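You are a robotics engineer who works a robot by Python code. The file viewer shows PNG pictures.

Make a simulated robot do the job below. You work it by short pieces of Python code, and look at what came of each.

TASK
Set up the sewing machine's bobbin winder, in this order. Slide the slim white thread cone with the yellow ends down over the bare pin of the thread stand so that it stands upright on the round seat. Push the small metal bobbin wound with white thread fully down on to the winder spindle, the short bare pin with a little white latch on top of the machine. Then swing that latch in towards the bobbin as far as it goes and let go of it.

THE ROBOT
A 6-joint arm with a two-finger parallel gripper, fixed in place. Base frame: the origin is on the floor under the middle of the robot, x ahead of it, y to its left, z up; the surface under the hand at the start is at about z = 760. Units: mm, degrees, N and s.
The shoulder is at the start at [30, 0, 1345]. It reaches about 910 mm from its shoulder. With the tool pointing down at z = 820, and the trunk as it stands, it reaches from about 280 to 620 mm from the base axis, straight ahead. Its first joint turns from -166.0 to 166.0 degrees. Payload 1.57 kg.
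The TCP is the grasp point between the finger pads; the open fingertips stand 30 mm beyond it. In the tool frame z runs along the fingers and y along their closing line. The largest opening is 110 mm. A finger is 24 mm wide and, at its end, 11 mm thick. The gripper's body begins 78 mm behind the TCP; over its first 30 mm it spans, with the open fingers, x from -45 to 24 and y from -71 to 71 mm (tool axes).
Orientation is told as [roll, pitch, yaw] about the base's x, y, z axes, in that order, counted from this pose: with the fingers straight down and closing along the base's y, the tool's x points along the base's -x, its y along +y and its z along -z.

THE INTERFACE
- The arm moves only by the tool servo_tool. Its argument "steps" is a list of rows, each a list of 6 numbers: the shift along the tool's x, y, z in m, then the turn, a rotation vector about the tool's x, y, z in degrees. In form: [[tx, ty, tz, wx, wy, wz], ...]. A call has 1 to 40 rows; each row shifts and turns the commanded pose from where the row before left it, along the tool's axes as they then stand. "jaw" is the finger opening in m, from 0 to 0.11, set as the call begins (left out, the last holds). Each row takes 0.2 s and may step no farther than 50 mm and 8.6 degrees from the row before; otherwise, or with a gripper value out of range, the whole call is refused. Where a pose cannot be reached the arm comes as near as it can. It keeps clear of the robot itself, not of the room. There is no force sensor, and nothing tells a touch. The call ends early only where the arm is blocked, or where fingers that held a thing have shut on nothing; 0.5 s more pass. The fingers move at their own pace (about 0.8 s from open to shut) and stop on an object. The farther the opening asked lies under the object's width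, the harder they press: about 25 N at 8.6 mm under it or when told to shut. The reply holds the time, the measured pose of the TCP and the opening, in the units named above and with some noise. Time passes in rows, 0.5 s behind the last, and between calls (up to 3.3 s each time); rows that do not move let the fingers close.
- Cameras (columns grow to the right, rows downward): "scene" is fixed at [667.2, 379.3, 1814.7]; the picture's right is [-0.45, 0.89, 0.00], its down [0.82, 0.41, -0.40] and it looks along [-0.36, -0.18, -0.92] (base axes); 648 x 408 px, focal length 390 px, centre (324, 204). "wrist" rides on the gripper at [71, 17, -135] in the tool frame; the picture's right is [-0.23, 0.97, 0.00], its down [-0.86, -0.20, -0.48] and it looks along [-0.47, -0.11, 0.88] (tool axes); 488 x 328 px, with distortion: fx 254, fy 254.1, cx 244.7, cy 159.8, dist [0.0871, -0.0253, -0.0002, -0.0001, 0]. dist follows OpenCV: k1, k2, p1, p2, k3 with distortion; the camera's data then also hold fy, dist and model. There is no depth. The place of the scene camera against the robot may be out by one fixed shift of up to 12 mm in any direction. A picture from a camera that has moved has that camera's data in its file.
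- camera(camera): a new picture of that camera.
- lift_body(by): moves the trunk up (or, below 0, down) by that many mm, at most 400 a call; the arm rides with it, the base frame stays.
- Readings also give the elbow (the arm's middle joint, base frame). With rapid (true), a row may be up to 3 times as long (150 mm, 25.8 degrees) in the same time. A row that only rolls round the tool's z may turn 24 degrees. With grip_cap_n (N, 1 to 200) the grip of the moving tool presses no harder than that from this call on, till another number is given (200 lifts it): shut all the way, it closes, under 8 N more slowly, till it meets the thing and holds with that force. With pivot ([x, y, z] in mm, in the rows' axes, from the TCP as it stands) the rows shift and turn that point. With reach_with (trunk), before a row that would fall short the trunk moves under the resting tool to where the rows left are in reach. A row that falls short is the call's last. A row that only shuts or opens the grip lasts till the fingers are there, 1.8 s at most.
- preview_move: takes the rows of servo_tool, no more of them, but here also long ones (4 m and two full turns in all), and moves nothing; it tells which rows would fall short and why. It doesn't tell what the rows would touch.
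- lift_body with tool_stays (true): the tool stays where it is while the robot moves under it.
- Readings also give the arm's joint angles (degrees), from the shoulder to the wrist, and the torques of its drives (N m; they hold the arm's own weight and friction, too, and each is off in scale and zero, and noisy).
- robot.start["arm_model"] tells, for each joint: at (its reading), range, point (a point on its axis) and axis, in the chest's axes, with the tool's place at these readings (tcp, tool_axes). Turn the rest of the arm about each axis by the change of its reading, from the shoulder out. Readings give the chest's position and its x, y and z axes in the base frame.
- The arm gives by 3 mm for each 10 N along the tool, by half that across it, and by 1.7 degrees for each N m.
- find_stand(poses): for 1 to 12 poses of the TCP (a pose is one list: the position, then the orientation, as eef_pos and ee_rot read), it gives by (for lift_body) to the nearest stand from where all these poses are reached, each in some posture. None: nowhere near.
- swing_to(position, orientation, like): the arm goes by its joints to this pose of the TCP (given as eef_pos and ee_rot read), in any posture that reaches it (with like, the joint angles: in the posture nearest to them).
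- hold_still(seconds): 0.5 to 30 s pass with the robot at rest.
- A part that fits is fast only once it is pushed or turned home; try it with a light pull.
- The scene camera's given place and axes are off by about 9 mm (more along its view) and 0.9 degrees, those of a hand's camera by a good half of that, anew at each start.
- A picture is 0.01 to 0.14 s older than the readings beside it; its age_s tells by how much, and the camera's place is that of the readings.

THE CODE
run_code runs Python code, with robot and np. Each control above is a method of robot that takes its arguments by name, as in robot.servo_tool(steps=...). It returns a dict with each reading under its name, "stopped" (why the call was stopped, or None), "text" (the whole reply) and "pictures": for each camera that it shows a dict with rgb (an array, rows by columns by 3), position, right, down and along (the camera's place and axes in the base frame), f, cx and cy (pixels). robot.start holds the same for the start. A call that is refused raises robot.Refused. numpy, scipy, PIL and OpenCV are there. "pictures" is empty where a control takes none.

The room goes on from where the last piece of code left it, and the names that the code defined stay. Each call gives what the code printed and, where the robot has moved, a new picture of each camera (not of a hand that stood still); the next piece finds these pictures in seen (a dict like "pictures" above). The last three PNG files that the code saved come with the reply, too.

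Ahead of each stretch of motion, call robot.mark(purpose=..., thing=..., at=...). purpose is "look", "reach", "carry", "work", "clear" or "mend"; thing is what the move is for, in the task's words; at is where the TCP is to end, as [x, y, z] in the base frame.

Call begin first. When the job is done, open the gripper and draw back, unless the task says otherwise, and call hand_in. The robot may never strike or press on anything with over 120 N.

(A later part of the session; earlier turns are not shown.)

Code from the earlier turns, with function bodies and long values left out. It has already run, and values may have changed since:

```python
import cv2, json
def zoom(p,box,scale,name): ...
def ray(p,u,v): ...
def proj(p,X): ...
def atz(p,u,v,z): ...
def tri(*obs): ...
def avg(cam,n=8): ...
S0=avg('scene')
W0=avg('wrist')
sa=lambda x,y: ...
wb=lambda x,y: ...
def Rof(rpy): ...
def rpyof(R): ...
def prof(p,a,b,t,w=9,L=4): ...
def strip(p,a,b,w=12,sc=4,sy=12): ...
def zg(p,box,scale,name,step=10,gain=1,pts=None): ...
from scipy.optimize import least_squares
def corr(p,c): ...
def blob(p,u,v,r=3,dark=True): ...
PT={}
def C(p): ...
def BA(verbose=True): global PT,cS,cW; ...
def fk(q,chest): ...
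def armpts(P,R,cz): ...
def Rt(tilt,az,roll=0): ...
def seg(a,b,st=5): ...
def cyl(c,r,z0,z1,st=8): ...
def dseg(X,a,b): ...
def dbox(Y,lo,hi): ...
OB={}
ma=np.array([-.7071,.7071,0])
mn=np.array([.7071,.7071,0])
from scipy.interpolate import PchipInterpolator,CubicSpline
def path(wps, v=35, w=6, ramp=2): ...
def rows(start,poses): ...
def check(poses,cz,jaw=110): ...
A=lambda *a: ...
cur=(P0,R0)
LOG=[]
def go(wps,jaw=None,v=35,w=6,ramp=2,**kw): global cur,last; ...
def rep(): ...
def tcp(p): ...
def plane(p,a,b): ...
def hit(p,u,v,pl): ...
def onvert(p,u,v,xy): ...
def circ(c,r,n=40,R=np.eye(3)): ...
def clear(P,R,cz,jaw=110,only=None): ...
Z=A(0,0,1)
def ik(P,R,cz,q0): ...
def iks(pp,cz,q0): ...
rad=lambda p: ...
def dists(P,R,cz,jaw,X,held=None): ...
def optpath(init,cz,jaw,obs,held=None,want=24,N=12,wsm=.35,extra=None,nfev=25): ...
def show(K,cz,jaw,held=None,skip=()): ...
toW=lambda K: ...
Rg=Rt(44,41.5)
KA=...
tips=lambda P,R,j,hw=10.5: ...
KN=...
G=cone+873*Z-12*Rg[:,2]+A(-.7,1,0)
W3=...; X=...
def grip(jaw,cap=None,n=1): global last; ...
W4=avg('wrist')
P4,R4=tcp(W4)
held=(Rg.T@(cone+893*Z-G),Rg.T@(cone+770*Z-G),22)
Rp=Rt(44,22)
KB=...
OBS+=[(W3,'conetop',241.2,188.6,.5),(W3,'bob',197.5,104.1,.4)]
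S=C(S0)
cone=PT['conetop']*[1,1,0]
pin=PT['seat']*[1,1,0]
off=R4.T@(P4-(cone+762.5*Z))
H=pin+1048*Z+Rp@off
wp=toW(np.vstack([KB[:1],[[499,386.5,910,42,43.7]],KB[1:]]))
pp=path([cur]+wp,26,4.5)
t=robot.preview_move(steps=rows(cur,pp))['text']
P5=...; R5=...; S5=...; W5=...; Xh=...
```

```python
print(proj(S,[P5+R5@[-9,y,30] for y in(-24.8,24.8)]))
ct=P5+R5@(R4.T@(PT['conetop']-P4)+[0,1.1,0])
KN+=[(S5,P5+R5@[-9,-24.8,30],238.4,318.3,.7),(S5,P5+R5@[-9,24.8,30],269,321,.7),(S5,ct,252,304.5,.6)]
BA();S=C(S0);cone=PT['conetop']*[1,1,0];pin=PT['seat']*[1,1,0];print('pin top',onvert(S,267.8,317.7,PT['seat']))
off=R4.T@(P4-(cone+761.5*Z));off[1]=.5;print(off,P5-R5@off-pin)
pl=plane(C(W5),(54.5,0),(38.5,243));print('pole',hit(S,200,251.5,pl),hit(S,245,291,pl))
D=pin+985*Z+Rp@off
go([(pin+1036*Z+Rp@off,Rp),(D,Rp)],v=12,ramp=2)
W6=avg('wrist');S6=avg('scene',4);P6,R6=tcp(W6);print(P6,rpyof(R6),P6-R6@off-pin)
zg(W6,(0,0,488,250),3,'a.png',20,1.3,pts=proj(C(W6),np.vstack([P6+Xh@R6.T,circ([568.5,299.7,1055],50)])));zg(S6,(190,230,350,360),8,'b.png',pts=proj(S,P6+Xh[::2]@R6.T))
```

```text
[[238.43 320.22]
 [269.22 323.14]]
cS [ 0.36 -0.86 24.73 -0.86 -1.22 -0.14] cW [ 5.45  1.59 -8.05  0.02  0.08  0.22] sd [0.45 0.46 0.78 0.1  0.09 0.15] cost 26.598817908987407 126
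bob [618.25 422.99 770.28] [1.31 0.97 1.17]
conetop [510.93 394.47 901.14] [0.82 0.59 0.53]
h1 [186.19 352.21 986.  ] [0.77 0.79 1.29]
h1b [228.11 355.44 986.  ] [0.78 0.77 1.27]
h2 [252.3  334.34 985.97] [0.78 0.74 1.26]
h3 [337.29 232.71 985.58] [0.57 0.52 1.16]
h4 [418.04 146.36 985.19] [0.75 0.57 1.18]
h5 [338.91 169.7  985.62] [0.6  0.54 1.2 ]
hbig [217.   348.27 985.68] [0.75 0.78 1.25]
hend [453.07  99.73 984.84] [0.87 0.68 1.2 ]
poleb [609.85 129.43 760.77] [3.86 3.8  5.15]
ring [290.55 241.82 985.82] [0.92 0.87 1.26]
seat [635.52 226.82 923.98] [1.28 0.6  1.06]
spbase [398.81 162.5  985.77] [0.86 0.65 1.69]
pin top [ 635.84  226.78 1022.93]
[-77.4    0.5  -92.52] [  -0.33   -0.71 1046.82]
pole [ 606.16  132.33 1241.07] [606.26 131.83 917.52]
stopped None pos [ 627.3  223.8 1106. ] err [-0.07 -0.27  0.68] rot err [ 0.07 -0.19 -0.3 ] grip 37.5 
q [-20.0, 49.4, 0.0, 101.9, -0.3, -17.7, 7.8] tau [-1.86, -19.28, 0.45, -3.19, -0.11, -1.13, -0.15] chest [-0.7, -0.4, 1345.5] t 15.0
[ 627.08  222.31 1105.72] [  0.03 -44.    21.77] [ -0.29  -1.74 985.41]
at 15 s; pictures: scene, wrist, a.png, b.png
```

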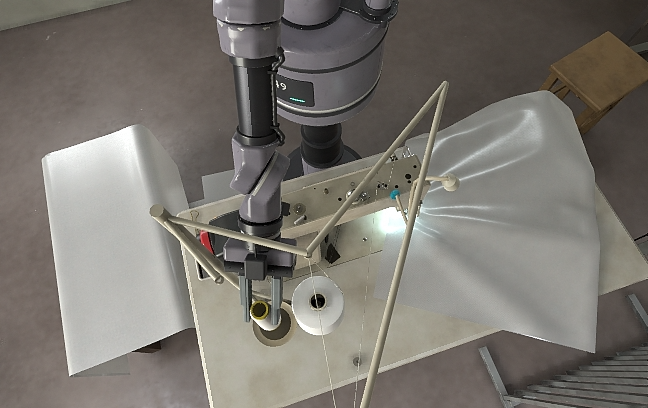

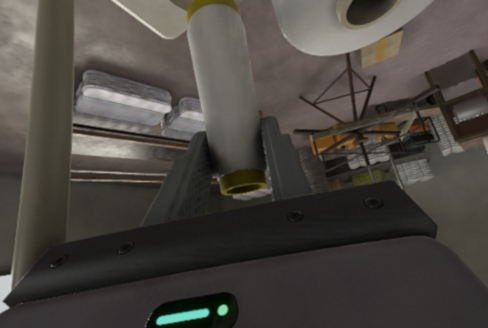

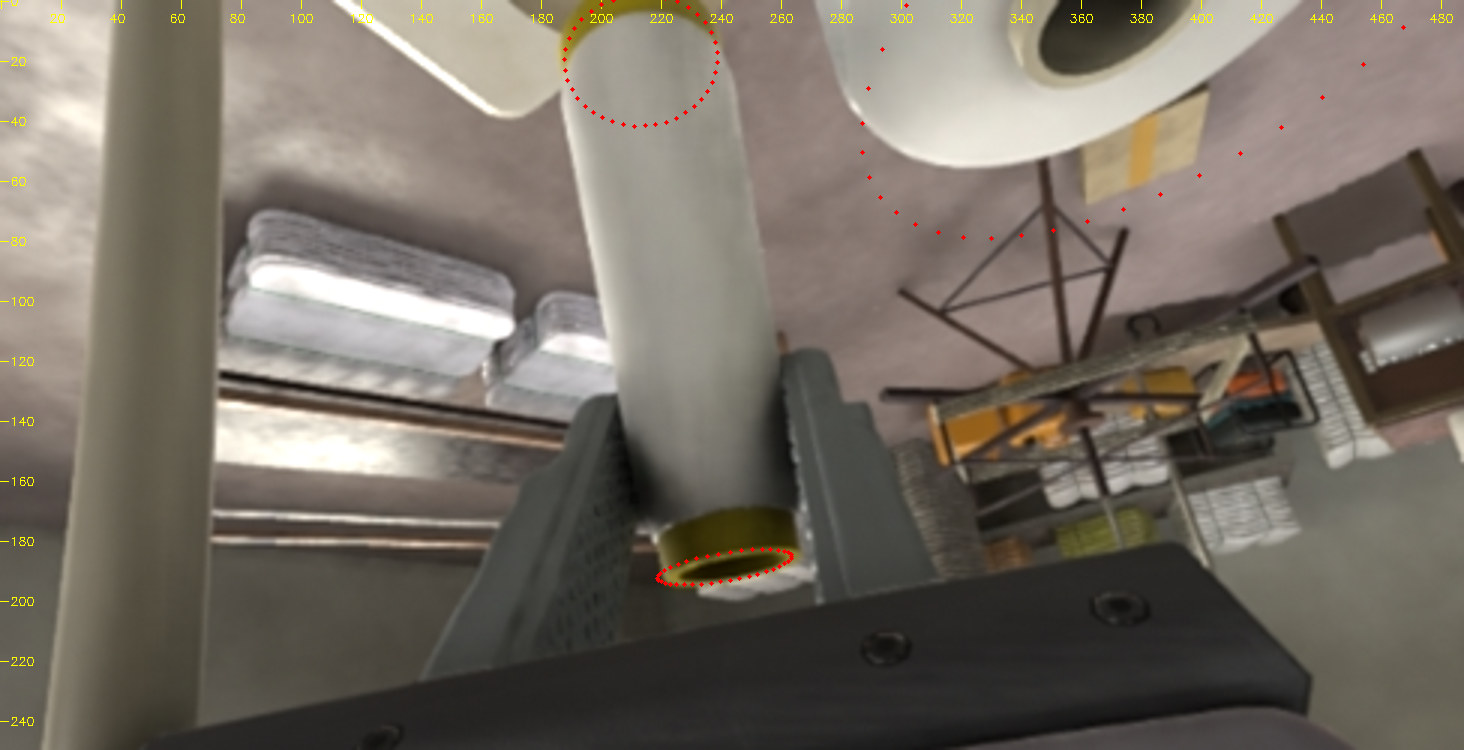

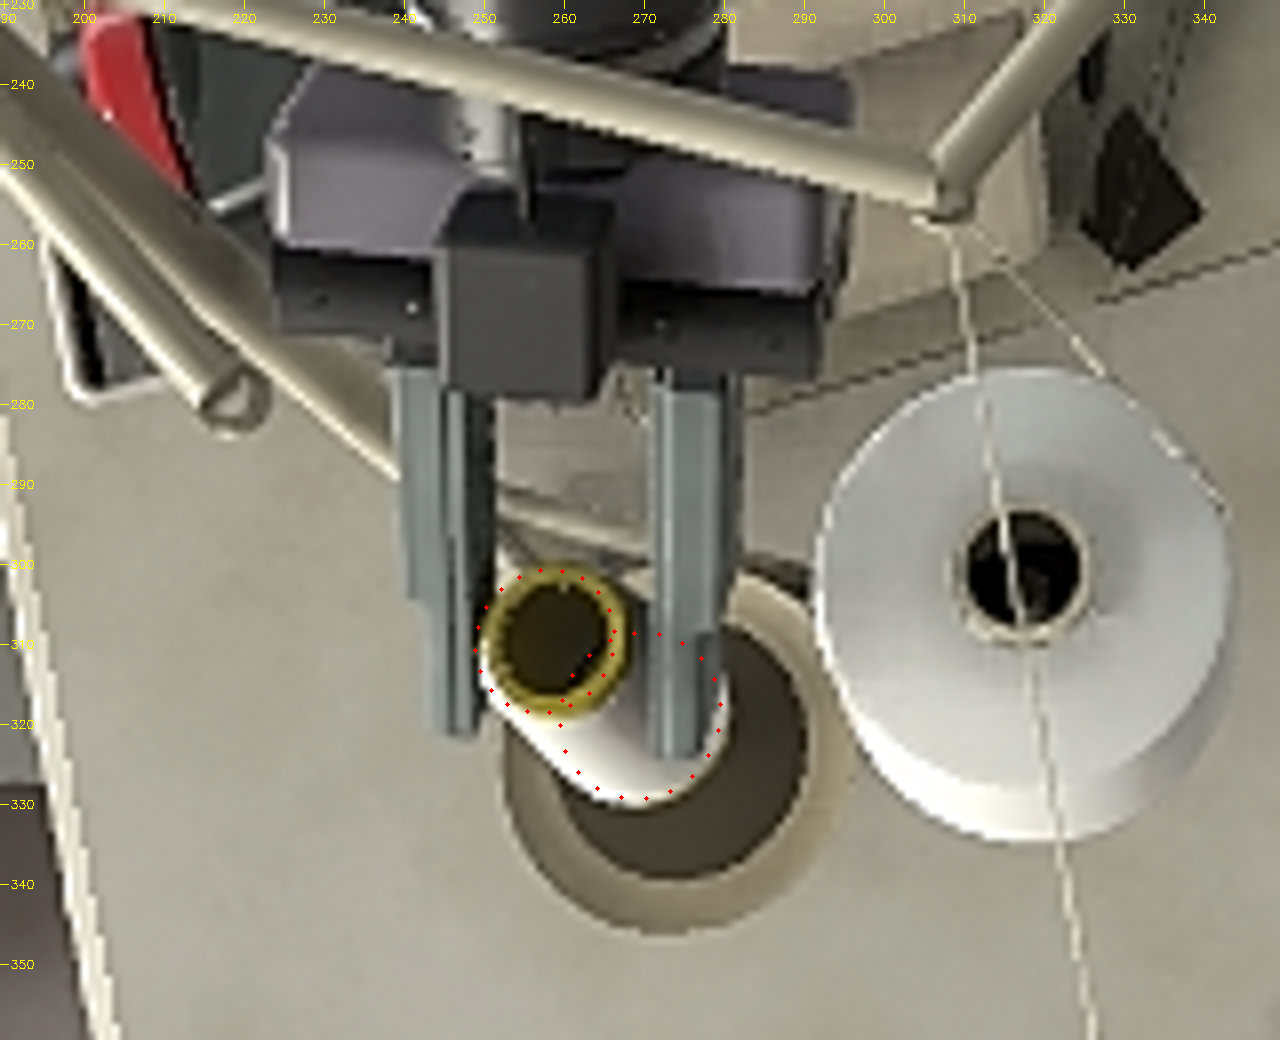

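```python
D=pin+923.3*Z+Rp@off+A(0,1,0)
go([(D,Rp)],v=14,ramp=2)
W7=avg('wrist');S7=avg('scene',4);P7,R7=tcp(W7);print(P7,rpyof(R7),P7-R7@off-pin)
zg(W7,(100,0,488,210),3.6,'a.png',20,1.3,pts=proj(C(W7),np.vstack([P7+Xh@R7.T,circ([568.5,299.7,1038],50),circ([568.5,299.7,1060],16),circ(PT['seat'],33.5)])));zg(S7,(210,240,350,360),8,'b.png',pts=proj(S,P7+Xh[::2]@R7.T))
def shift(a,b,box):
    g=lambda p:np.float32(np.asarray(p['rgb'],float)[box[1]:box[3],box[0]:box[2]]@[.5,.5,-1])
    M=np.eye(2,3,dtype=np.float32);cc,M=cv2.findTransformECC(g(a),g(b),M,cv2.MOTION_TRANSLATION,(3,100,1e-6),None,1);return M[:,2],round(cc,3)
print(shift(W4,W6,(214,160,270,198)),shift(W6,W7,(214,160,270,198)))
```

```text
stopped None pos [ 628.   224.  1043.3] err [ 0.63 -1.07 -0.32] rot err [ 0.07 -0.19 -0.4 ] grip 37.5 
q [-20.1, 58.1, 0.0, 98.7, 2.7, -24.2, 8.2] tau [-1.6, -17.69, 0.37, -1.17, -0.2, -0.52, -0.16] chest [-1.0, -0.5, 1345.5] t 16.7
[ 626.97  223.39 1043.99] [  0.16 -44.12  21.62] [ -0.24  -0.39 923.69]
(array([-0.4, -0.1], dtype=float32), 0.974) (array([-0.12,  0.14], dtype=float32), 0.993)
at 17 s; pictures: scene, wrist, a.png, b.png
```

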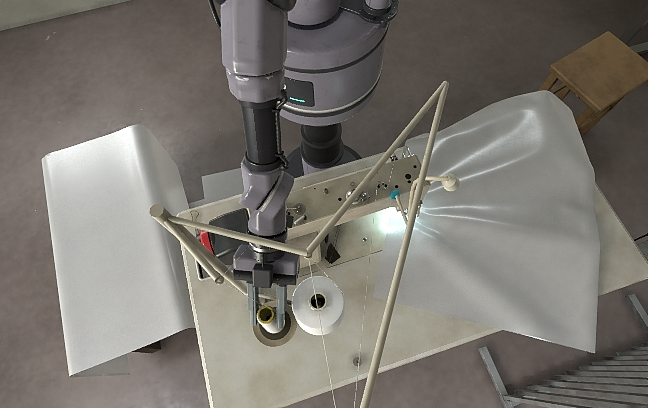

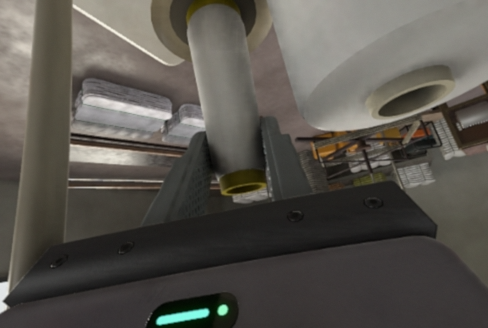

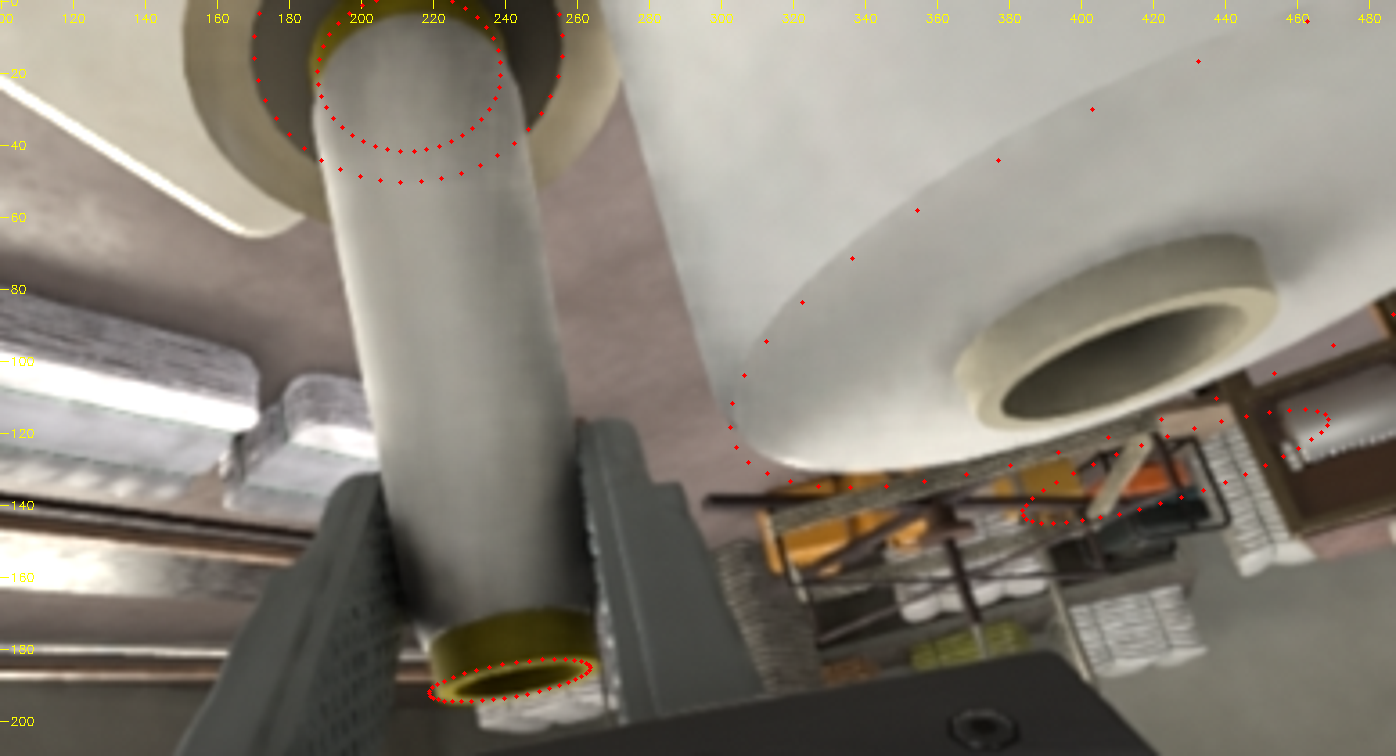

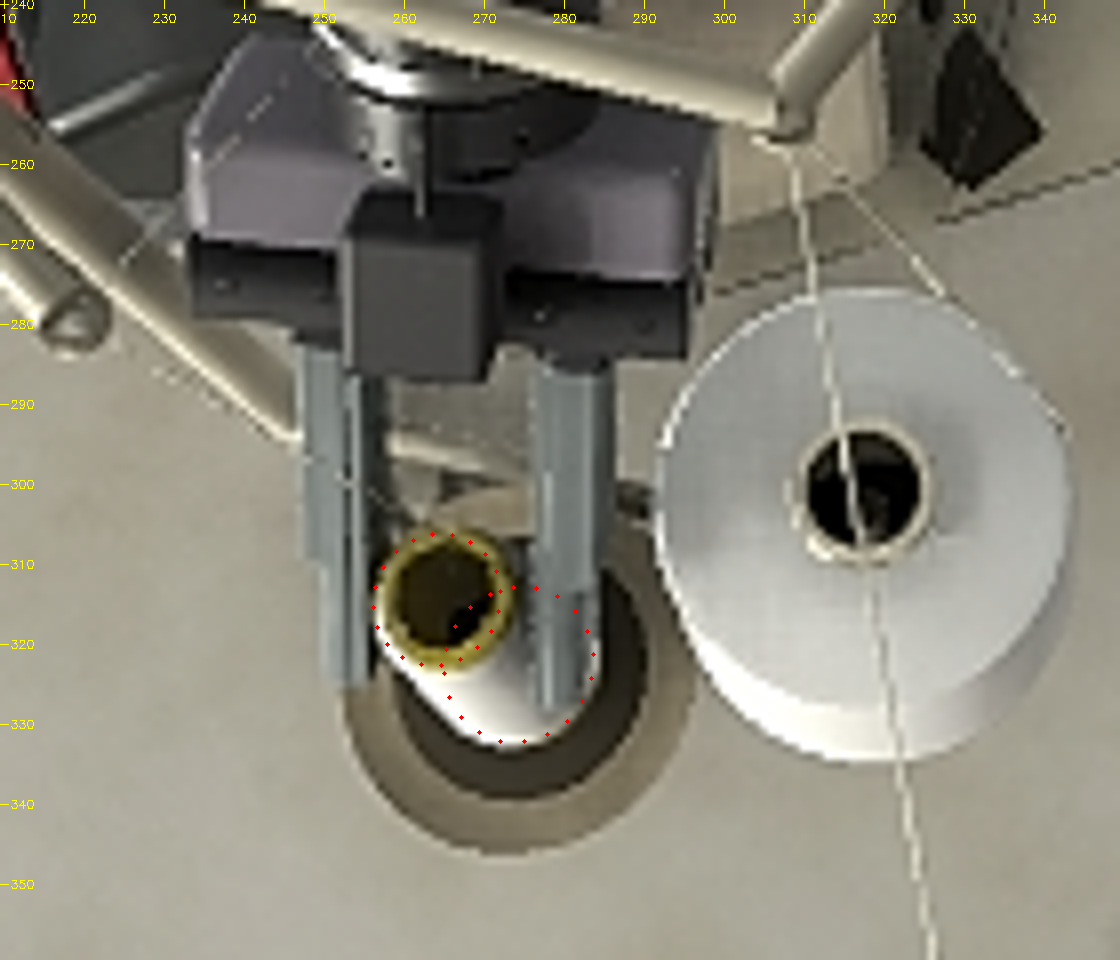

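```python
bt=tri((S,317.5,300.7),(C(W7),412,99));print('big top',bt);bc=bt[0][:2]
OB['big']=(np.vstack([cyl(bc,52,918,990),cyl(bc,50.5,990,1036),cyl(bc,16,1036,1047)]),0)
OB['pole']=(seg((606,132,760),(606,132,1405)),9)
OB['cone']=(np.vstack([cyl(pin,21,924,1020),cyl(pin,18,1020,1065)]),0)
OB['thread2']=(seg((530,334,1036),(568,300,1380)),0)
for p,qs in[(C(W0),[(107,0),(104,35),(85,62),(60,80)]),(S,[(238,5),(242,40),(258,85),(392,20),(388,50),(378,90)])]:
    for q in qs:
        X=onvert(p,*q,(0,0));print(q,X,np.hypot(*X[:2]))
e=[atz(C(W0),*q,761) for q in[(172,0),(98,185)]];d=e[1]-e[0];print('table edge',e,abs(np.cross(d,e[0])[2])/np.linalg.norm(d))
bob=PT['bob']*[1,1,0];ZT=761
def bobpose(tilt,az,c=None,zc=None,a=4.5):
    R=Rt(tilt,az);c=bob if c is None else c;zc=ZT+1 if zc is None else zc
    return c*[1,1,0]+zc*Z-a*A(np.cos(np.radians(az)),np.sin(np.radians(az)),0)-R@[10.5,0,30],R
for cz in(1010,1060,1110):
  for tilt in(16,19,22,26):
    for az in(-5,0,5,10,15):
        c=clear(*bobpose(tilt,az),cz,36,['big','thread','mach','knobs'])
        if min(v[0] for v in c.values())>=0: print(cz,tilt,az,c)
for tilt,az in[(16,5),(18,5),(20,5),(22,5),(25,5)]:
    P,R=bobpose(tilt,az);print(tilt,az,robot.find_stand(poses=[[*map(float,P),*map(float,rpyof(R))]])['text'])
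```

```text
big top (array([ 566.8,  299. , 1043.9]), [0.1, 0.1])
(107, 0) [ 25.71  -8.73 549.85] 27.14991298548151
(104, 35) [106.02 -12.03 649.43] 106.7034169768197
(85, 62) [152.67   2.58 812.28] 152.6900538170318
(60, 80) [169.44  11.38 924.22] 169.81902471546346
(238, 5) [ 112.64 -123.22 1192.81] 166.94815331114597
(242, 40) [ 122.44 -129.81 1102.16] 178.44511464438133
(258, 85) [ 114.32 -124.38  938.34] 168.9403037965491
(392, 20) [ -49.33  171.13 1138.71] 178.09783036412574
(388, 50) [ -49.44  174.11 1049.75] 180.99636204774265
(378, 90) [-49.06 165.79 895.21] 172.89704916620346
table edge [array([ 83.36, 209.57, 761.  ]), array([ 468.22, -169.42,  761.  ])] 207.80699578753226
1010 16 15 {'big': (3, 'body'), 'thread': (24, 'fore'), 'mach': (8, 'upper'), 'knobs': (8, 'upper'), 'reach': (3, '')}
1010 19 0 {'big': (17, 'body'), 'thread': (8, 'fore'), 'mach': (12, 'upper'), 'knobs': (8, 'upper'), 'reach': (4, '')}
1010 19 5 {'big': (12, 'body'), 'thread': (8, 'fore'), 'mach': (27, 'upper'), 'knobs': (23, 'upper'), 'reach': (9, '')}
1010 19 10 {'big': (6, 'body'), 'thread': (10, 'fore'), 'mach': (38, 'upper'), 'knobs': (33, 'upper'), 'reach': (13, '')}
1010 19 15 {'big': (0, 'body'), 'thread': (14, 'fore'), 'mach': (45, 'upper'), 'knobs': (41, 'upper'), 'reach': (16, '')}
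1010 22 10 {'big': (6, 'body'), 'thread': (3, 'fore'), 'mach': (59, 'upper'), 'knobs': (53, 'upper'), 'reach': (25, '')}
1010 22 15 {'big': (0, 'body'), 'thread': (7, 'fore'), 'mach': (66, 'upper'), 'knobs': (60, 'upper'), 'reach': (28, '')}
1010 26 15 {'big': (0, 'body'), 'thread': (2, 'fore'), 'mach': (85, 'upper'), 'knobs': (79, 'upper'), 'reach': (45, '')}
1060 16 10 {'big': (7, 'body'), 'thread': (22, 'fore'), 'mach': (1, 'upper'), 'knobs': (0, 'upper'), 'reach': (0, '')}
1060 16 15 {'big': (3, 'body'), 'thread': (19, 'fore'), 'mach': (29, 'upper'), 'knobs': (23, 'upper'), 'reach': (2, '')}
1060 19 0 {'big': (17, 'body'), 'thread': (3, 'fore'), 'mach': (33, 'upper'), 'knobs': (22, 'upper'), 'reach': (4, '')}
1060 19 5 {'big': (12, 'body'), 'thread': (3, 'fore'), 'mach': (49, 'upper'), 'knobs': (38, 'upper'), 'reach': (8, '')}
1060 19 10 {'big': (6, 'body'), 'thread': (6, 'fore'), 'mach': (60, 'upper'), 'knobs': (48, 'upper'), 'reach': (12, '')}
1060 19 15 {'big': (0, 'body'), 'thread': (9, 'fore'), 'mach': (67, 'upper'), 'knobs': (57, 'upper'), 'reach': (15, '')}
1060 22 15 {'big': (0, 'body'), 'thread': (3, 'fore'), 'mach': (87, 'upper'), 'knobs': (76, 'upper'), 'reach': (27, '')}
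1110 19 5 {'big': (12, 'body'), 'thread': (2, 'fore'), 'mach': (56, 'upper'), 'knobs': (42, 'upper'), 'reach': (3, '')}
1110 19 10 {'big': (6, 'body'), 'thread': (4, 'fore'), 'mach': (71, 'upper'), 'knobs': (56, 'upper'), 'reach': (7, '')}
1110 19 15 {'big': (0, 'body'), 'thread': (7, 'fore'), 'mach': (80, 'upper'), 'knobs': (65, 'upper'), 'reach': (10, '')}
1110 22 15 {'big': (0, 'body'), 'thread': (1, 'fore'), 'mach': (103, 'upper'), 'knobs': (87, 'upper'), 'reach': (22, '')}
16 5 by: None
18 5 by: None
20 5 by: None
22 5 by: None
25 5 by: None
at 17 s; pictures: scene, wrist
```

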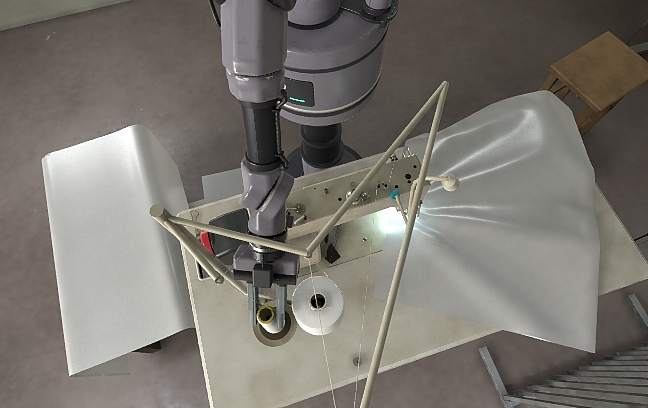

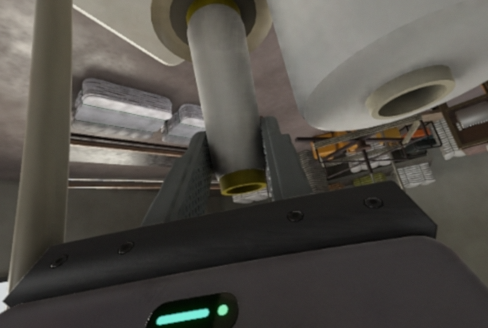

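```python
for tilt,az in[(25,20),(25,35),(28,8),(30,10),(33,10),(36,10),(40,10),(30,20),(30,35),(35,35),(40,20),(45,20),(45,35),(55,30)]:
    P,R=bobpose(tilt,az);r=robot.find_stand(poses=[[*map(float,P),*map(float,rpyof(R))]]);by=r.get('by')
    print(tilt,az,r['text'],'L@1010',round(armpts(P,R,1010)[4]),'L@by',None if by is None else round(armpts(P,R,1345.5+by)[4]))
for tilt,az in[(20,8),(30,10),(40,20)]:
    print(robot.preview_move(steps=rows(cur,[bobpose(tilt,az)]))['text'])
for L in(600,620,635,645,655,662):
    R=Rt(20,30);w=A(29.2,-.4,1345.5)+L*A(np.cos(.52),np.sin(.52),0);print(L,robot.preview_move(steps=rows(cur,[(w+243*R[:,2],R)]))['text'])
```

```text
25 20 by: -300.0 L@1010 620 L@by 621
25 35 by: -300.0 L@1010 615 L@by 616
28 8 by: -300.0 L@1010 619 L@by 620
30 10 by: -300.0 L@1010 609 L@by 611
33 10 by: -300.0 L@1010 599 L@by 601
36 10 by: -300.0 L@1010 589 L@by 591
40 10 by: -300.0 L@1010 576 L@by 579
30 20 by: -300.0 L@1010 600 L@by 601
30 35 by: -300.0 L@1010 594 L@by 595
35 35 by: -300.0 L@1010 573 L@by 575
40 20 by: -300.0 L@1010 563 L@by 566
45 20 by: -300.0 L@1010 547 L@by 551
45 35 by: -300.0 L@1010 537 L@by 542
55 30 by: -300.0 L@1010 512 L@by 519
would fall short: row 1 (row 1: joint 4 at its end (1 is at the shoulder); short by 79.0 mm and 7.0 degrees; the last pose is in reach with the trunk moved by -200.0 mm; with reach_with the robot looks for a place from which the rows are in reach)
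would fall short: row 1 (row 1: the arm is stretched; short by 41.0 mm and 2.0 degrees; the last pose is in reach with the trunk moved by -100.0 mm; with reach_with the robot looks for a place from which the rows are in reach)
would fall short: row 1 (row 1: joint 2 at its end (1 is at the shoulder); short by 9.0 mm and 0.0 degrees; the last pose is in reach with the trunk moved by -150.0 mm; with reach_with the robot looks for a place from which the rows are in reach)
600 every row is in reach
620 every row is in reach
635 every row is in reach
645 every row is in reach
655 every row is in reach
662 every row is in reach
at 17 s; pictures: scene, wrist
```

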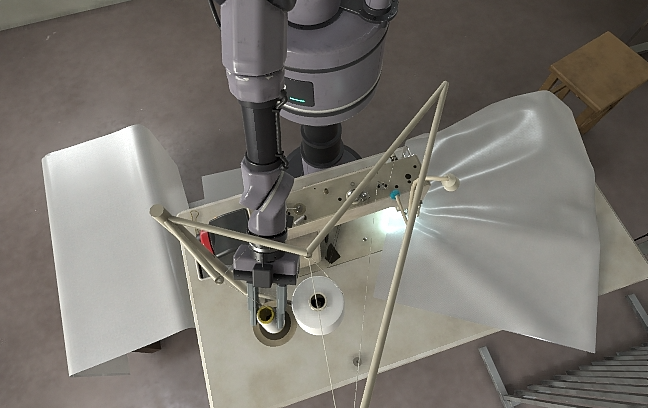

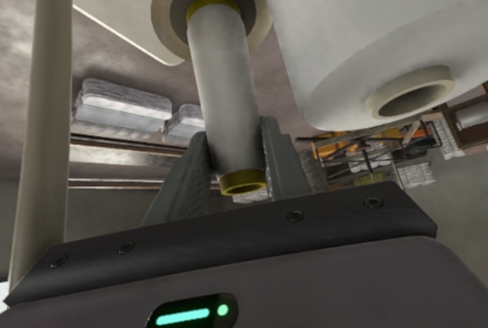

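```python
CZ=1017.5
GB,RB=bobpose(20,7);print(GB)
M=A(472,228,1030)
KC=optpath([[*cur[0],44,22],[590,209,1062,42,21],[530,205,1062,33,22],[*M,22,rad(M)]],1345.5,50,['big','cone','mach','knobs','seat','pole','bbox'],N=9,extra=lambda k:(k[4]-rad(k))*4)
show(KC,1345.5,50)
for cz in(1300,1200,1100,CZ): print(cz,{k:v for k,v in clear(M,Rt(22,rad(M)),cz,50).items() if v[0]<100})
HB=GB+22*Z
KD=optpath([[*M,22,rad(M)],[468,270,930,18,30],[480,330,860,17,30],[540,400,830,18,20],[*HB,20,7]],CZ,36,['big','thread','mach','knobs','lamp','seat','bbox'],N=16,nfev=50,extra=lambda k:max(0,820-k[2]))
q=ik(M,Rt(22,rad(M)),CZ,[-27,20,0,100,0,50,0]);lj=last;last={'joint angles':q};show(KD,CZ,36);last=lj
print(clear(GB,RB,CZ,36))
```

```text
[613.39 422.39 793.78]
[ 627.  225. 1044.   44.   22.] [  2. -24.   8.] {'pole': (14, 'body'), 'big': (4, 'fing'), 'cone': (3, 'fing'), 'pin': (20, 'fing')}
[ 609.  217. 1074.   43.   21.] [  5. -22.   6.] {'pole': (14, 'body'), 'big': (12, 'fing'), 'cone': (7, 'fing')}
[ 588.  207. 1083.   40.   20.] [  5. -20.   5.] {'big': (18, 'fing'), 'cone': (15, 'fing')}
[ 570.  200. 1082.   38.   20.] [  4. -18.   5.] {'big': (19, 'fing')}
[ 549.  201. 1076.   35.   21.] [  4. -16.   4.] {'big': (17, 'fing')}
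[ 529.  204. 1068.   32.   22.] [  3. -14.   4.] {'big': (15, 'fing')}
[ 509.  210. 1056.   29.   24.] [  3. -12.   3.] {'big': (17, 'fing')}
[ 490.  218. 1044.   25.   25.] [ 2. -9.  2.] {}
[ 472.  228. 1030.   22.   27.] [ 1. -6.  1.] {}
1300 {'big': (44, 'fing'), 'thread': (67, 'body'), 'mach': (51, 'fing'), 'knobs': (75, 'fing'), 'thread2': (89, 'fing'), 'bbox': (85, 'fing')}
1200 {'big': (44, 'fing'), 'thread': (67, 'body'), 'mach': (51, 'fing'), 'knobs': (75, 'fing'), 'thread2': (89, 'fing'), 'bbox': (85, 'fing')}
1100 {'big': (44, 'fing'), 'thread': (67, 'body'), 'mach': (51, 'fing'), 'knobs': (75, 'fing'), 'thread2': (89, 'fing'), 'bbox': (85, 'fing')}
1017.5 {'big': (44, 'fing'), 'thread': (67, 'body'), 'mach': (51, 'fing'), 'knobs': (75, 'fing'), 'thread2': (89, 'fing'), 'bbox': (85, 'fing')}
[ 472.  228. 1030.   22.   27.] [-14.  52. -14.] {}
[464. 241. 992.  15.  27.] [-16.  57. -13.] {}
[457. 255. 955.   9.  27.] [-17.  61. -12.] {}
[452. 270. 919.   4.  28.] [-18.  64. -12.] {'bbox': (21, 'fing')}
[451. 288. 883.   1.  29.] [-17.  63. -11.] {'big': (16, 'box'), 'thread': (12, 'wj'), 'mach': (17, 'cam')}
[456. 310. 850.   2.  31.] [-16.  59. -10.] {'big': (15, 'box'), 'thread': (12, 'fore'), 'mach': (13, 'cam')}
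[462. 327. 827.   7.  34.] [-13.  48.  -9.] {'big': (11, 'body'), 'thread': (8, 'fore'), 'mach': (12, 'cam')}
[472. 348. 818.  16.  40.] [ -7.  31. -11.] {'big': (10, 'body'), 'thread': (8, 'fore'), 'mach': (11, 'cam')}
[483. 378. 818.  27.  46.] [ 11.  15. -25.] {'big': (13, 'body'), 'thread': (10, 'fore'), 'mach': (17, 'cam')}
[503. 413. 819.  36.  49.] [ 67.   8. -80.] {'big': (16, 'body'), 'thread': (10, 'fore')}
[535. 449. 819.  41.  50.] [ 78.   8. -90.] {'big': (14, 'body'), 'thread': (11, 'fore')}
[578. 474. 818.  40.  48.] [ 27.  13. -40.] {'big': (13, 'body'), 'thread': (7, 'fore')}
[619. 485. 818.  35.  42.] [ -5.  32. -13.] {'big': (10, 'wj'), 'thread': (5, 'fore'), 'thread2': (17, 'wj')}
[638. 473. 819.  30.  33.] [-18.  51.  -5.] {'big': (17, 'wj'), 'thread': (9, 'fore'), 'thread2': (18, 'fore'), 'reach': (12, '')}
[633. 447. 818.  25.  21.] [-25.  59.   6.] {'big': (16, 'body'), 'thread': (7, 'fore'), 'thread2': (20, 'fore'), 'reach': (11, '')}
[613. 422. 816.  20.   7.] [-31.  67.  19.] {'big': (10, 'body'), 'thread': (0, 'fore'), 'reach': (14, '')}
{'rods': (257, 'fore'), 'pole': (223, 'body'), 'big': (10, 'body'), 'thread': (5, 'fore'), 'lamp': (89, 'fore'), 'mach': (44, 'upper'), 'knobs': (38, 'upper'), 'thread2': (24, 'fore'), 'cone': (122, 'body'), 'seat': (58, 'body'), 'pin': (139, 'body'), 'bbox': (155, 'fore'), 'reach': (14, '')}
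at 17 s; pictures: none, as the robot has not moved
```

```python
HB=GB+14*Z
for tm,az0 in[(22,20),(28,25),(20,5)]:
    KD=optpath([[*M,22,rad(M)],[455,270,920,8,27],[462,335,825,8,az0],[540,410,808,18,az0],[*HB,20,7]],CZ,34,['big','thread','mach','knobs','lamp','seat','bbox'],N=18,nfev=60,want=20,extra=lambda k:np.r_[2*max(0,808-k[2]),3*max(0,k[3]-tm),2*max(0,k[4]-34),2*max(0,8-k[3])])
    last={'joint angles':q};show(KD,CZ,34);last=lj;print();globals()['KD%d'%tm]=KD
```

```text
[ 472.  228. 1030.   22.   27.] [-14.  52. -14.] {}
[ 468.  238. 1009.   19.   27.] [-15.  54. -12.] {}
[464. 249. 988.  16.  28.] [-16.  55. -11.] {}
[461. 260. 966.  13.  28.] [-16.  56. -10.] {}
[459. 271. 943.  11.  28.] [-16.  56. -10.] {}
[460. 283. 919.   9.  28.] [-16.  56.  -9.] {'big': (21, 'box')}
[462. 296. 891.   7.  28.] [-16.  55.  -7.] {'big': (14, 'box'), 'thread': (10, 'wj'), 'mach': (14, 'cam')}
[467. 312. 860.   7.  29.] [-15.  52.  -6.] {'big': (10, 'box'), 'thread': (7, 'wj'), 'mach': (10, 'cam')}
[469. 324. 834.   9.  29.] [-14.  45.  -3.] {'big': (12, 'body'), 'thread': (10, 'fore'), 'mach': (12, 'cam')}
[473. 333. 817.  13.  31.] [-12.  37.  -0.] {'big': (13, 'body'), 'thread': (10, 'fore'), 'mach': (11, 'cam')}
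[478. 345. 808.  18.  33.] [-11.  27.   2.] {'big': (15, 'body'), 'thread': (9, 'fore'), 'mach': (11, 'cam')}
[490. 365. 807.  23.  36.] [-9. 22.  1.] {'big': (9, 'body'), 'thread': (4, 'fore')}
[523. 405. 807.  23.  37.] [-10.  28.  -2.] {'big': (4, 'body'), 'thread': (-1, 'fore')}
[573. 437. 807.  22.  35.] [-14.  44.  -6.] {'big': (3, 'body'), 'thread': (-2, 'fore'), 'thread2': (13, 'wj')}
[608. 449. 808.  21.  31.] [-19.  58.  -6.] {'big': (14, 'body'), 'thread': (6, 'fore'), 'thread2': (18, 'fore'), 'reach': (18, '')}
[619. 446. 808.  22.  25.] [-23.  62.   0.] {'big': (14, 'body'), 'thread': (9, 'fore'), 'thread2': (18, 'fore'), 'reach': (12, '')}
[620. 436. 808.  21.  17.] [-27.  64.  10.] {'big': (12, 'body'), 'thread': (6, 'fore'), 'reach': (12, '')}
[613. 422. 808.  20.   7.] [-31.  66.  20.] {'big': (10, 'body'), 'thread': (2, 'fore'), 'reach': (14, '')}

[ 472.  228. 1030.   22.   27.] [-14.  52. -14.] {}
[ 468.  237. 1010.   18.   28.] [-15.  54. -13.] {}
[464. 247. 989.  15.  28.] [-16.  57. -13.] {}
[461. 258. 968.  12.  28.] [-16.  58. -12.] {}
[459. 269. 945.   9.  29.] [-16.  59. -12.] {}
[459. 282. 919.   8.  29.] [-16.  58. -10.] {'big': (20, 'box')}
[462. 297. 891.   7.  29.] [-15.  55.  -9.] {'big': (14, 'box'), 'thread': (11, 'wj'), 'mach': (13, 'cam')}
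[470. 315. 859.   9.  30.] [-14.  49.  -6.] {'big': (10, 'box'), 'thread': (7, 'wj'), 'mach': (9, 'cam')}
[475. 332. 832.  14.  31.] [-13.  37.  -1.] {'big': (9, 'body'), 'thread': (10, 'fore'), 'mach': (10, 'cam')}
[483. 350. 814.  21.  33.] [-12.  23.   5.] {'big': (13, 'body'), 'thread': (8, 'fore'), 'mach': (11, 'cam')}
[499. 374. 807.  28.  35.] [-13.  13.  10.] {'big': (10, 'body'), 'thread': (4, 'fore')}
[535. 415. 807.  29.  37.] [-10.  19.   3.] {'big': (5, 'body'), 'thread': (0, 'fore')}
[586. 446. 806.  28.  36.] [-12.  35.  -3.] {'big': (3, 'body'), 'thread': (0, 'fore'), 'thread2': (14, 'wj')}
[617. 459. 808.  26.  33.] [-17.  50.  -6.] {'big': (13, 'wj'), 'thread': (6, 'fore'), 'thread2': (18, 'fore')}
[628. 456. 808.  25.  29.] [-21.  57.  -2.] {'big': (16, 'wj'), 'thread': (10, 'fore'), 'thread2': (17, 'fore'), 'reach': (12, '')}
[628. 447. 808.  24.  23.] [-24.  59.   4.] {'big': (15, 'body'), 'thread': (9, 'fore'), 'thread2': (18, 'fore'), 'reach': (12, '')}
[623. 436. 808.  22.  15.] [-28.  63.  12.] {'big': (12, 'body'), 'thread': (6, 'fore'), 'reach': (12, '')}
[613. 422. 808.  20.   7.] [-31.  66.  20.] {'big': (10, 'body'), 'thread': (2, 'fore'), 'reach': (14, '')}

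[ 472.  228. 1030.   22.   27.] [-14.  52. -14.] {}
[ 469.  237. 1008.   20.   27.] [-14.  51. -11.] {}
[466. 246. 987.  18.  26.] [-15.  51.  -9.] {}
[464. 256. 968.  17.  26.] [-15.  50.  -6.] {}
[463. 264. 952.  15.  25.] [-16.  50.  -4.] {}
[463. 272. 937.  14.  25.] [-16.  50.  -3.] {}
[464. 281. 920.  12.  26.] [-16.  50.  -3.] {}
[466. 293. 898.  11.  27.] [-15.  50.  -4.] {'big': (15, 'box'), 'thread': (17, 'wj'), 'mach': (14, 'cam'), 'knobs': (21, 'cam')}
[469. 310. 865.   9.  29.] [-14.  49.  -5.] {'big': (10, 'box'), 'thread': (7, 'wj'), 'mach': (7, 'cam')}
[472. 334. 828.   9.  31.] [-14.  46.  -4.] {'big': (6, 'body'), 'thread': (5, 'fore'), 'mach': (21, 'cam')}
[507. 388. 806.   6.  32.] [-17.  61.  -8.] {'big': (0, 'body'), 'thread': (-6, 'fore'), 'thread2': (15, 'wj')}
[550. 418. 806.   4.  26.] [-25.  84. -11.] {'big': (8, 'body'), 'thread': (2, 'fore'), 'reach': (12, '')}
[564. 427. 808.   8.  18.] [-26.  80.  -0.] {'big': (16, 'body'), 'thread': (-2, 'fore'), 'reach': (11, '')}
[539. 456. 826.  18.  10.] [-29.  61.  26.] {'thread': (0, 'fore')}
[550. 456. 826.  20.   6.] [-33.  60.  32.] {'thread': (0, 'fore')}
[598. 427. 809.  16.   8.] [-30.  72.  16.] {'big': (15, 'body'), 'thread': (-1, 'fore'), 'reach': (11, '')}
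[610. 421. 807.  18.   8.] [-30.  69.  17.] {'big': (9, 'body'), 'thread': (5, 'fore'), 'reach': (11, '')}
[613. 422. 808.  20.   7.] [-31.  66.  20.] {'big': (10, 'body'), 'thread': (2, 'fore'), 'reach': (14, '')}
at 17 s; pictures: none, as the robot has not moved
```

```python
def optpath(init,cz,jaw,obs,held=None,want=24,N=12,wsm=.35,extra=None,nfev=25,wl=.08):
    init=np.array(init,float);sc=A(1,1,1,4,4)
    t=np.r_[0,np.cumsum(np.linalg.norm(np.diff(init*sc,axis=0),axis=1))];K=PchipInterpolator(t,init)(np.linspace(0,t[-1],N))
    Xs=[OB[n][0] if len(OB[n][0])<400 else OB[n][0][::3] for n in obs];X=np.vstack(Xs);idx=np.r_[0,np.cumsum([len(x) for x in Xs])][:-1];rr=np.array([OB[n][1]-(5 if 'thread' in n else 0) for n in obs])
    cache={}
    def pen(k):
        key=k.tobytes()
        if key not in cache:
            d,L=dists(k[:3],Rt(*k[3:]),cz,jaw,X,held);m=np.minimum.reduceat(d,idx,axis=1)-rr
            cache[key]=np.r_[(np.maximum(want-m,0)**2/want).ravel(),max(0,345-L),max(0,L-651)*3,extra(k) if extra else 0]
        return cache[key]
    def r(x):
        K[1:-1]=x.reshape(-1,5)/sc;D=np.diff(K*sc,axis=0)
        return np.r_[np.concatenate([pen(k) for k in K[1:-1]]),wsm*np.diff(D,axis=0).ravel(),wl*D.ravel(),3*np.diff(np.linalg.norm(D,axis=1))]
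    o=least_squares(r,(K[1:-1]*sc).ravel(),diff_step=3e-4,max_nfev=nfev);r(o.x);return K.copy()
for tm in(30,35):
    KD=optpath(KD28,CZ,34,['big','thread','mach','knobs','lamp','seat','bbox'],N=20,nfev=80,want=19,wl=.11,extra=lambda k:np.r_[3*max(0,805-k[2]),3*max(0,k[3]-tm),2*max(0,k[4]-42),2*max(0,5-k[3])])
    last={'joint angles':q};show(KD,CZ,34);last=lj;print();globals()['KD%d'%tm]=KD
```

```text
[ 472.  228. 1030.   22.   27.] [-14.  52. -14.] {}
[ 467.  240. 1006.   18.   28.] [-15.  55. -13.] {}
[463. 252. 980.  14.  28.] [-16.  57. -12.] {}
[460. 265. 954.  11.  28.] [-16.  58. -12.] {}
[459. 278. 927.   8.  28.] [-16.  58. -10.] {'big': (21, 'box')}
[460. 292. 898.   6.  29.] [-16.  57.  -9.] {'big': (14, 'box'), 'thread': (13, 'wj')}
[465. 307. 869.   6.  29.] [-15.  55.  -7.] {'big': (10, 'box'), 'thread': (6, 'wj'), 'mach': (8, 'cam')}
[470. 322. 843.   9.  29.] [-14.  47.  -3.] {'big': (10, 'body'), 'thread': (10, 'fore'), 'mach': (12, 'cam')}
[476. 335. 822.  14.  30.] [-13.  36.   1.] {'big': (11, 'body'), 'thread': (9, 'fore'), 'mach': (12, 'cam')}
[483. 348. 810.  20.  33.] [-11.  24.   4.] {'big': (13, 'body'), 'thread': (9, 'fore'), 'mach': (11, 'cam')}
[491. 365. 805.  26.  37.] [-8. 14.  3.] {'big': (13, 'body'), 'thread': (9, 'fore'), 'mach': (17, 'cam')}
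[503. 388. 805.  30.  40.] [ 1. 10. -6.] {'big': (9, 'body'), 'thread': (6, 'fore')}
[522. 415. 805.  31.  42.] [  3.  14. -12.] {'big': (10, 'body'), 'thread': (5, 'fore')}
[548. 438. 805.  31.  43.] [  1.  20. -14.] {'big': (7, 'body'), 'thread': (2, 'fore')}
[577. 454. 805.  29.  42.] [ -4.  31. -14.] {'big': (6, 'body'), 'thread': (2, 'fore'), 'thread2': (14, 'wj')}
[604. 460. 805.  27.  38.] [-12.  42.  -9.] {'big': (10, 'wj'), 'thread': (4, 'fore'), 'thread2': (16, 'wj')}
[622. 456. 805.  25.  30.] [-19.  52.  -2.] {'big': (14, 'wj'), 'thread': (8, 'fore'), 'thread2': (17, 'fore'), 'reach': (19, '')}
[627. 446. 805.  24.  22.] [-24.  58.   5.] {'big': (14, 'body'), 'thread': (9, 'fore'), 'thread2': (19, 'fore'), 'reach': (13, '')}
[622. 434. 805.  22.  14.] [-28.  62.  13.] {'big': (11, 'body'), 'thread': (6, 'fore'), 'reach': (13, '')}
[613. 422. 808.  20.   7.] [-31.  66.  20.] {'big': (10, 'body'), 'thread': (2, 'fore'), 'reach': (14, '')}

[ 472.  228. 1030.   22.   27.] [-14.  52. -14.] {}
[ 467.  240. 1005.   18.   28.] [-15.  54. -13.] {}
[463. 252. 979.  14.  28.] [-16.  57. -12.] {}
[460. 264. 952.  10.  28.] [-16.  58. -11.] {}
[459. 278. 924.   8.  28.] [-17.  58. -10.] {}
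[460. 293. 895.   6.  28.] [-16.  57.  -9.] {'big': (14, 'box'), 'thread': (12, 'wj'), 'mach': (19, 'cam')}
[466. 308. 866.   6.  29.] [-15.  54.  -7.] {'big': (10, 'box'), 'thread': (6, 'wj'), 'mach': (9, 'cam')}
[470. 325. 841.  10.  30.] [-14.  46.  -4.] {'big': (10, 'body'), 'thread': (9, 'fore'), 'mach': (12, 'cam')}
[475. 337. 820.  15.  32.] [-12.  34.  -0.] {'big': (11, 'body'), 'thread': (9, 'fore'), 'mach': (11, 'cam')}
[482. 352. 809.  21.  35.] [-9. 23.  1.] {'big': (13, 'body'), 'thread': (9, 'fore'), 'mach': (12, 'cam')}
[490. 369. 805.  27.  38.] [-5. 12. -1.] {'big': (14, 'body'), 'thread': (10, 'fore'), 'mach': (17, 'cam')}
[503. 391. 805.  32.  41.] [  9.   6. -13.] {'big': (12, 'body'), 'thread': (8, 'fore')}
[521. 418. 805.  35.  42.] [ 18.   5. -23.] {'big': (11, 'body'), 'thread': (7, 'fore')}
[548. 440. 805.  36.  43.] [  9.  11. -17.] {'big': (9, 'body'), 'thread': (4, 'fore')}
[578. 455. 805.  34.  42.] [ -0.  20. -12.] {'big': (8, 'body'), 'thread': (4, 'fore')}
[605. 462. 805.  31.  37.] [-10.  34.  -6.] {'big': (10, 'wj'), 'thread': (4, 'fore'), 'thread2': (16, 'wj')}
[622. 458. 805.  27.  31.] [-18.  49.  -2.] {'big': (13, 'wj'), 'thread': (7, 'fore'), 'thread2': (18, 'fore')}
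[626. 447. 805.  24.  23.] [-24.  58.   4.] {'big': (15, 'body'), 'thread': (9, 'fore'), 'thread2': (19, 'fore'), 'reach': (13, '')}
[621. 434. 805.  22.  15.] [-28.  62.  12.] {'big': (11, 'body'), 'thread': (6, 'fore'), 'reach': (13, '')}
[613. 422. 808.  20.   7.] [-31.  66.  20.] {'big': (10, 'body'), 'thread': (2, 'fore'), 'reach': (14, '')}
at 17 s; pictures: none, as the robot has not moved
```

```python
robot.mark(purpose='clear',thing='slim white thread cone',at=[472,228,1030])
grip(48)
W8=avg('wrist',3);print('cone shift',shift(W7,W8,(214,160,270,198)))
go(toW(KC[1:]),v=30,w=5)
W9=avg('wrist');S9=avg('scene',4)
X=np.vstack([circ(pin+1063.5*Z,14.5),circ(pin+927*Z,20)])
zg(W9,(0,0,488,250),3,'a.png',20,1.3,pts=proj(C(W9),X));zg(S9,(210,240,350,360),8,'b.png',pts=proj(S,X[::2]))
```

```text
stopped None pos [ 627.9  223.2 1044.1] err [ 0.53 -1.87  0.48] rot err [ 0.17 -0.04  0.14] grip 47.6 
q [-19.9, 58.2, 0.0, 98.7, 1.2, -24.4, 9.2] tau [-2.0, -19.8, 0.49, -2.48, -0.09, -0.83, -0.25] chest [-0.7, -0.4, 1345.5] t 17.5
cone shift (array([-0.75,  1.58], dtype=float32), 0.977)
stopped None pos [ 474.   225.4 1029.7] err [ 2.  -2.6 -0.3] rot err [ 0.17  0.08 -0.21] grip 47.6 
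q [-27.0, 48.1, 0.0, 114.9, -0.5, -5.8, 3.4] tau [-1.69, -17.07, 0.49, -1.16, -0.15, -0.51, -0.21] chest [-0.9, -0.2, 1345.5] t 19.8
at 20 s; pictures: scene, wrist, a.png, b.png
```

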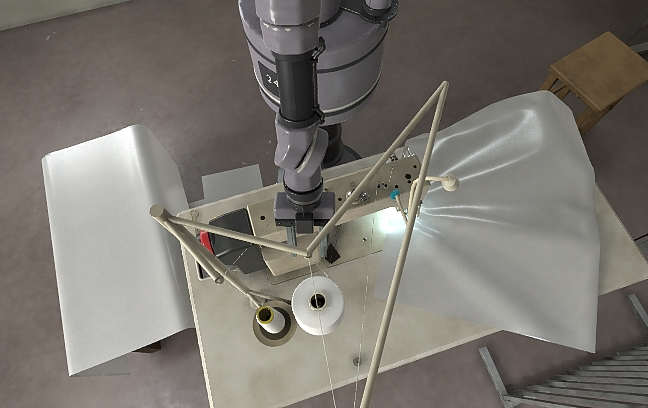

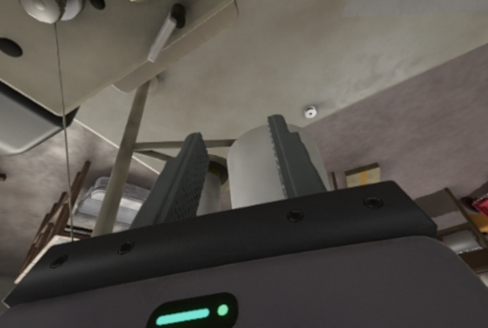

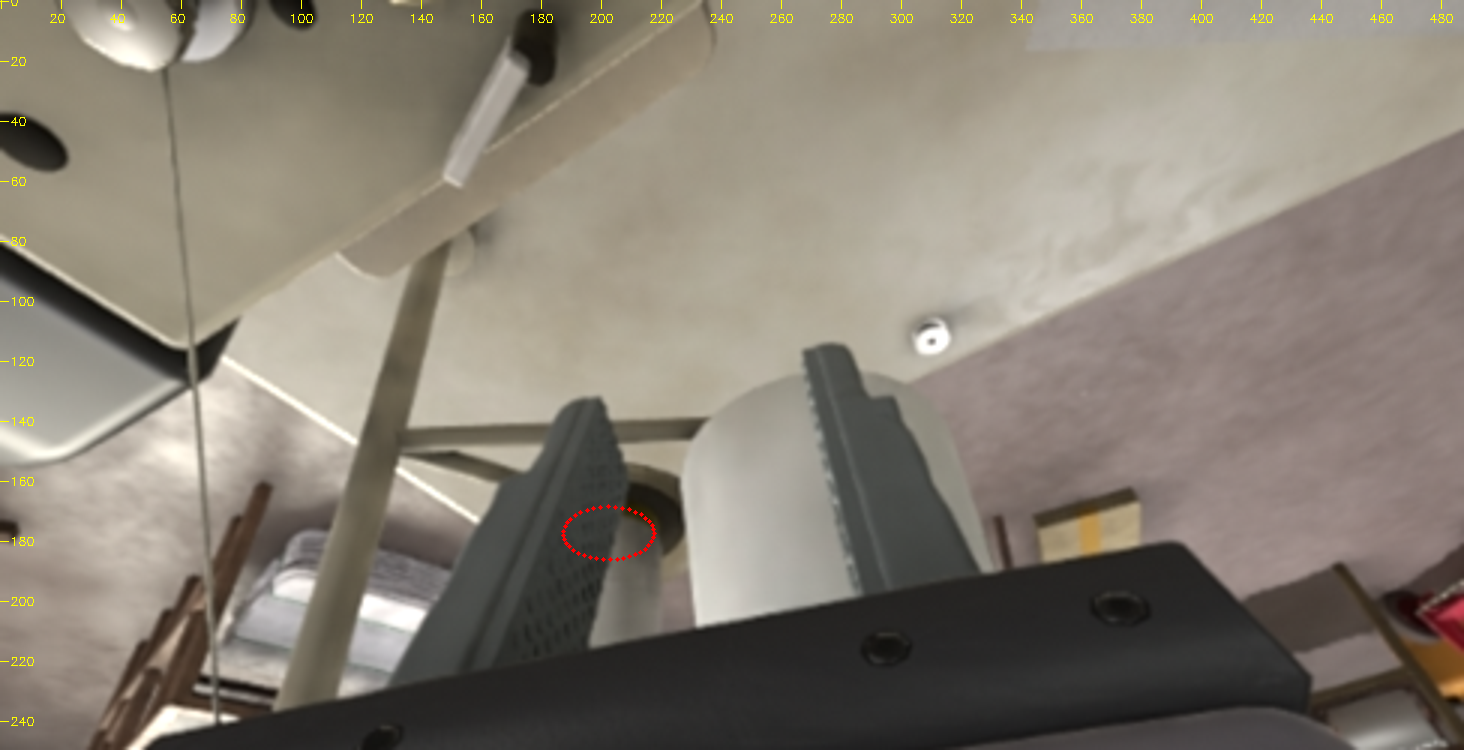

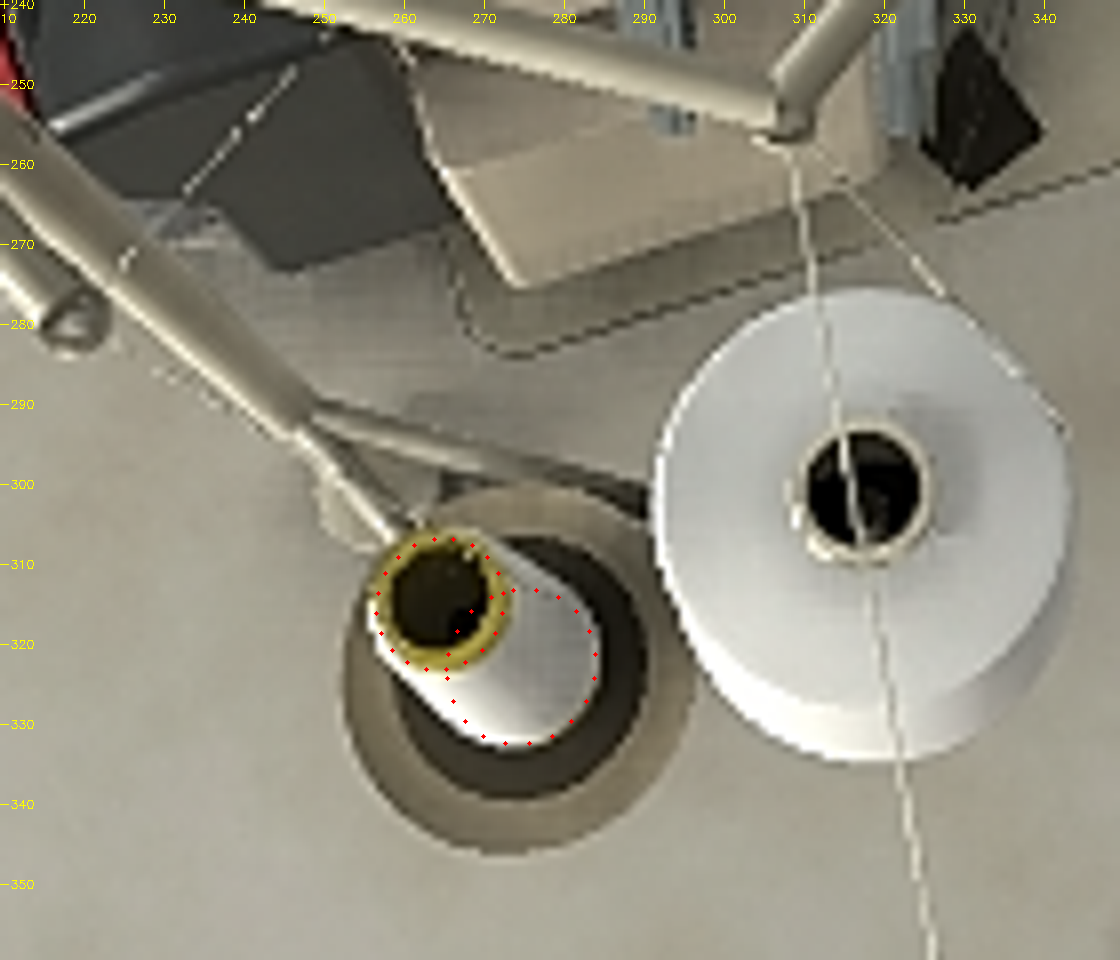

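```python
OB['thread3']=(seg((420,133,1000),(635,227,1380)),0)
robot.mark(purpose='reach',thing='small metal bobbin',at=[round(float(x)) for x in GB])
last=robot.lift_body(by=-328,tool_stays=True);print(last['text']);rep()
W10=avg('wrist');S10=avg('scene',4);print(tcp(W9)[0],tcp(W10)[0],rpyof(tcp(W10)[1]),rpyof(cur[1]))
zg(W9,(130,0,200,70),14,'a.png',5,1.6)
print(blob(W9,310,113.2,2.2),proj(C(W9),PT['bob']),proj(C(W10),PT['bob']))
```

```text
clock: 22.9
eef_pos: [473.4, 227.2, 1031.2]
ee_rot: [0.1, -22.0, 27.0]
grip_width: 47.6
joint angles: [-27.1, 42.6, 0.0, 116.3, -4.6, -1.0, 5.2]
joint torques: [-1.64, -16.45, 0.54, -1.49, -0.16, -0.59, -0.2]
elbow: [260.9, 117.9, 1536.0]
out of reach, approached as far as the arm can: row 1
trunk travel left (down, up): [-303.0, 287.0]
chest position: [-0.6, 0.2, 1309.7]
chest axes: [[1.0, 0.0, 0.0], [0.0, 1.0, 0.0], [0.0, 0.0, 1.0]]
stopped None pos [ 473.4  227.2 1031.2] err [ 1.4 -0.8  1.2] rot err [ 0.08  0.04 -0.25] grip 47.6 
q [-27.1, 42.6, 0.0, 116.3, -4.6, -1.0, 5.2] tau [-1.64, -16.45, 0.54, -1.49, -0.16, -0.59, -0.2] chest [-0.6, 0.2, 1309.7] t 22.9
[ 472.87  226.72 1028.92] [ 474.8   226.96 1030.81] [  0.08 -21.96  26.94] [  0.   -22.    27.29]
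(np.float64(310.1), np.float64(113.41)) [309.45 113.35] [310.36 111.65]
at 23 s; pictures: scene, wrist, a.png
```

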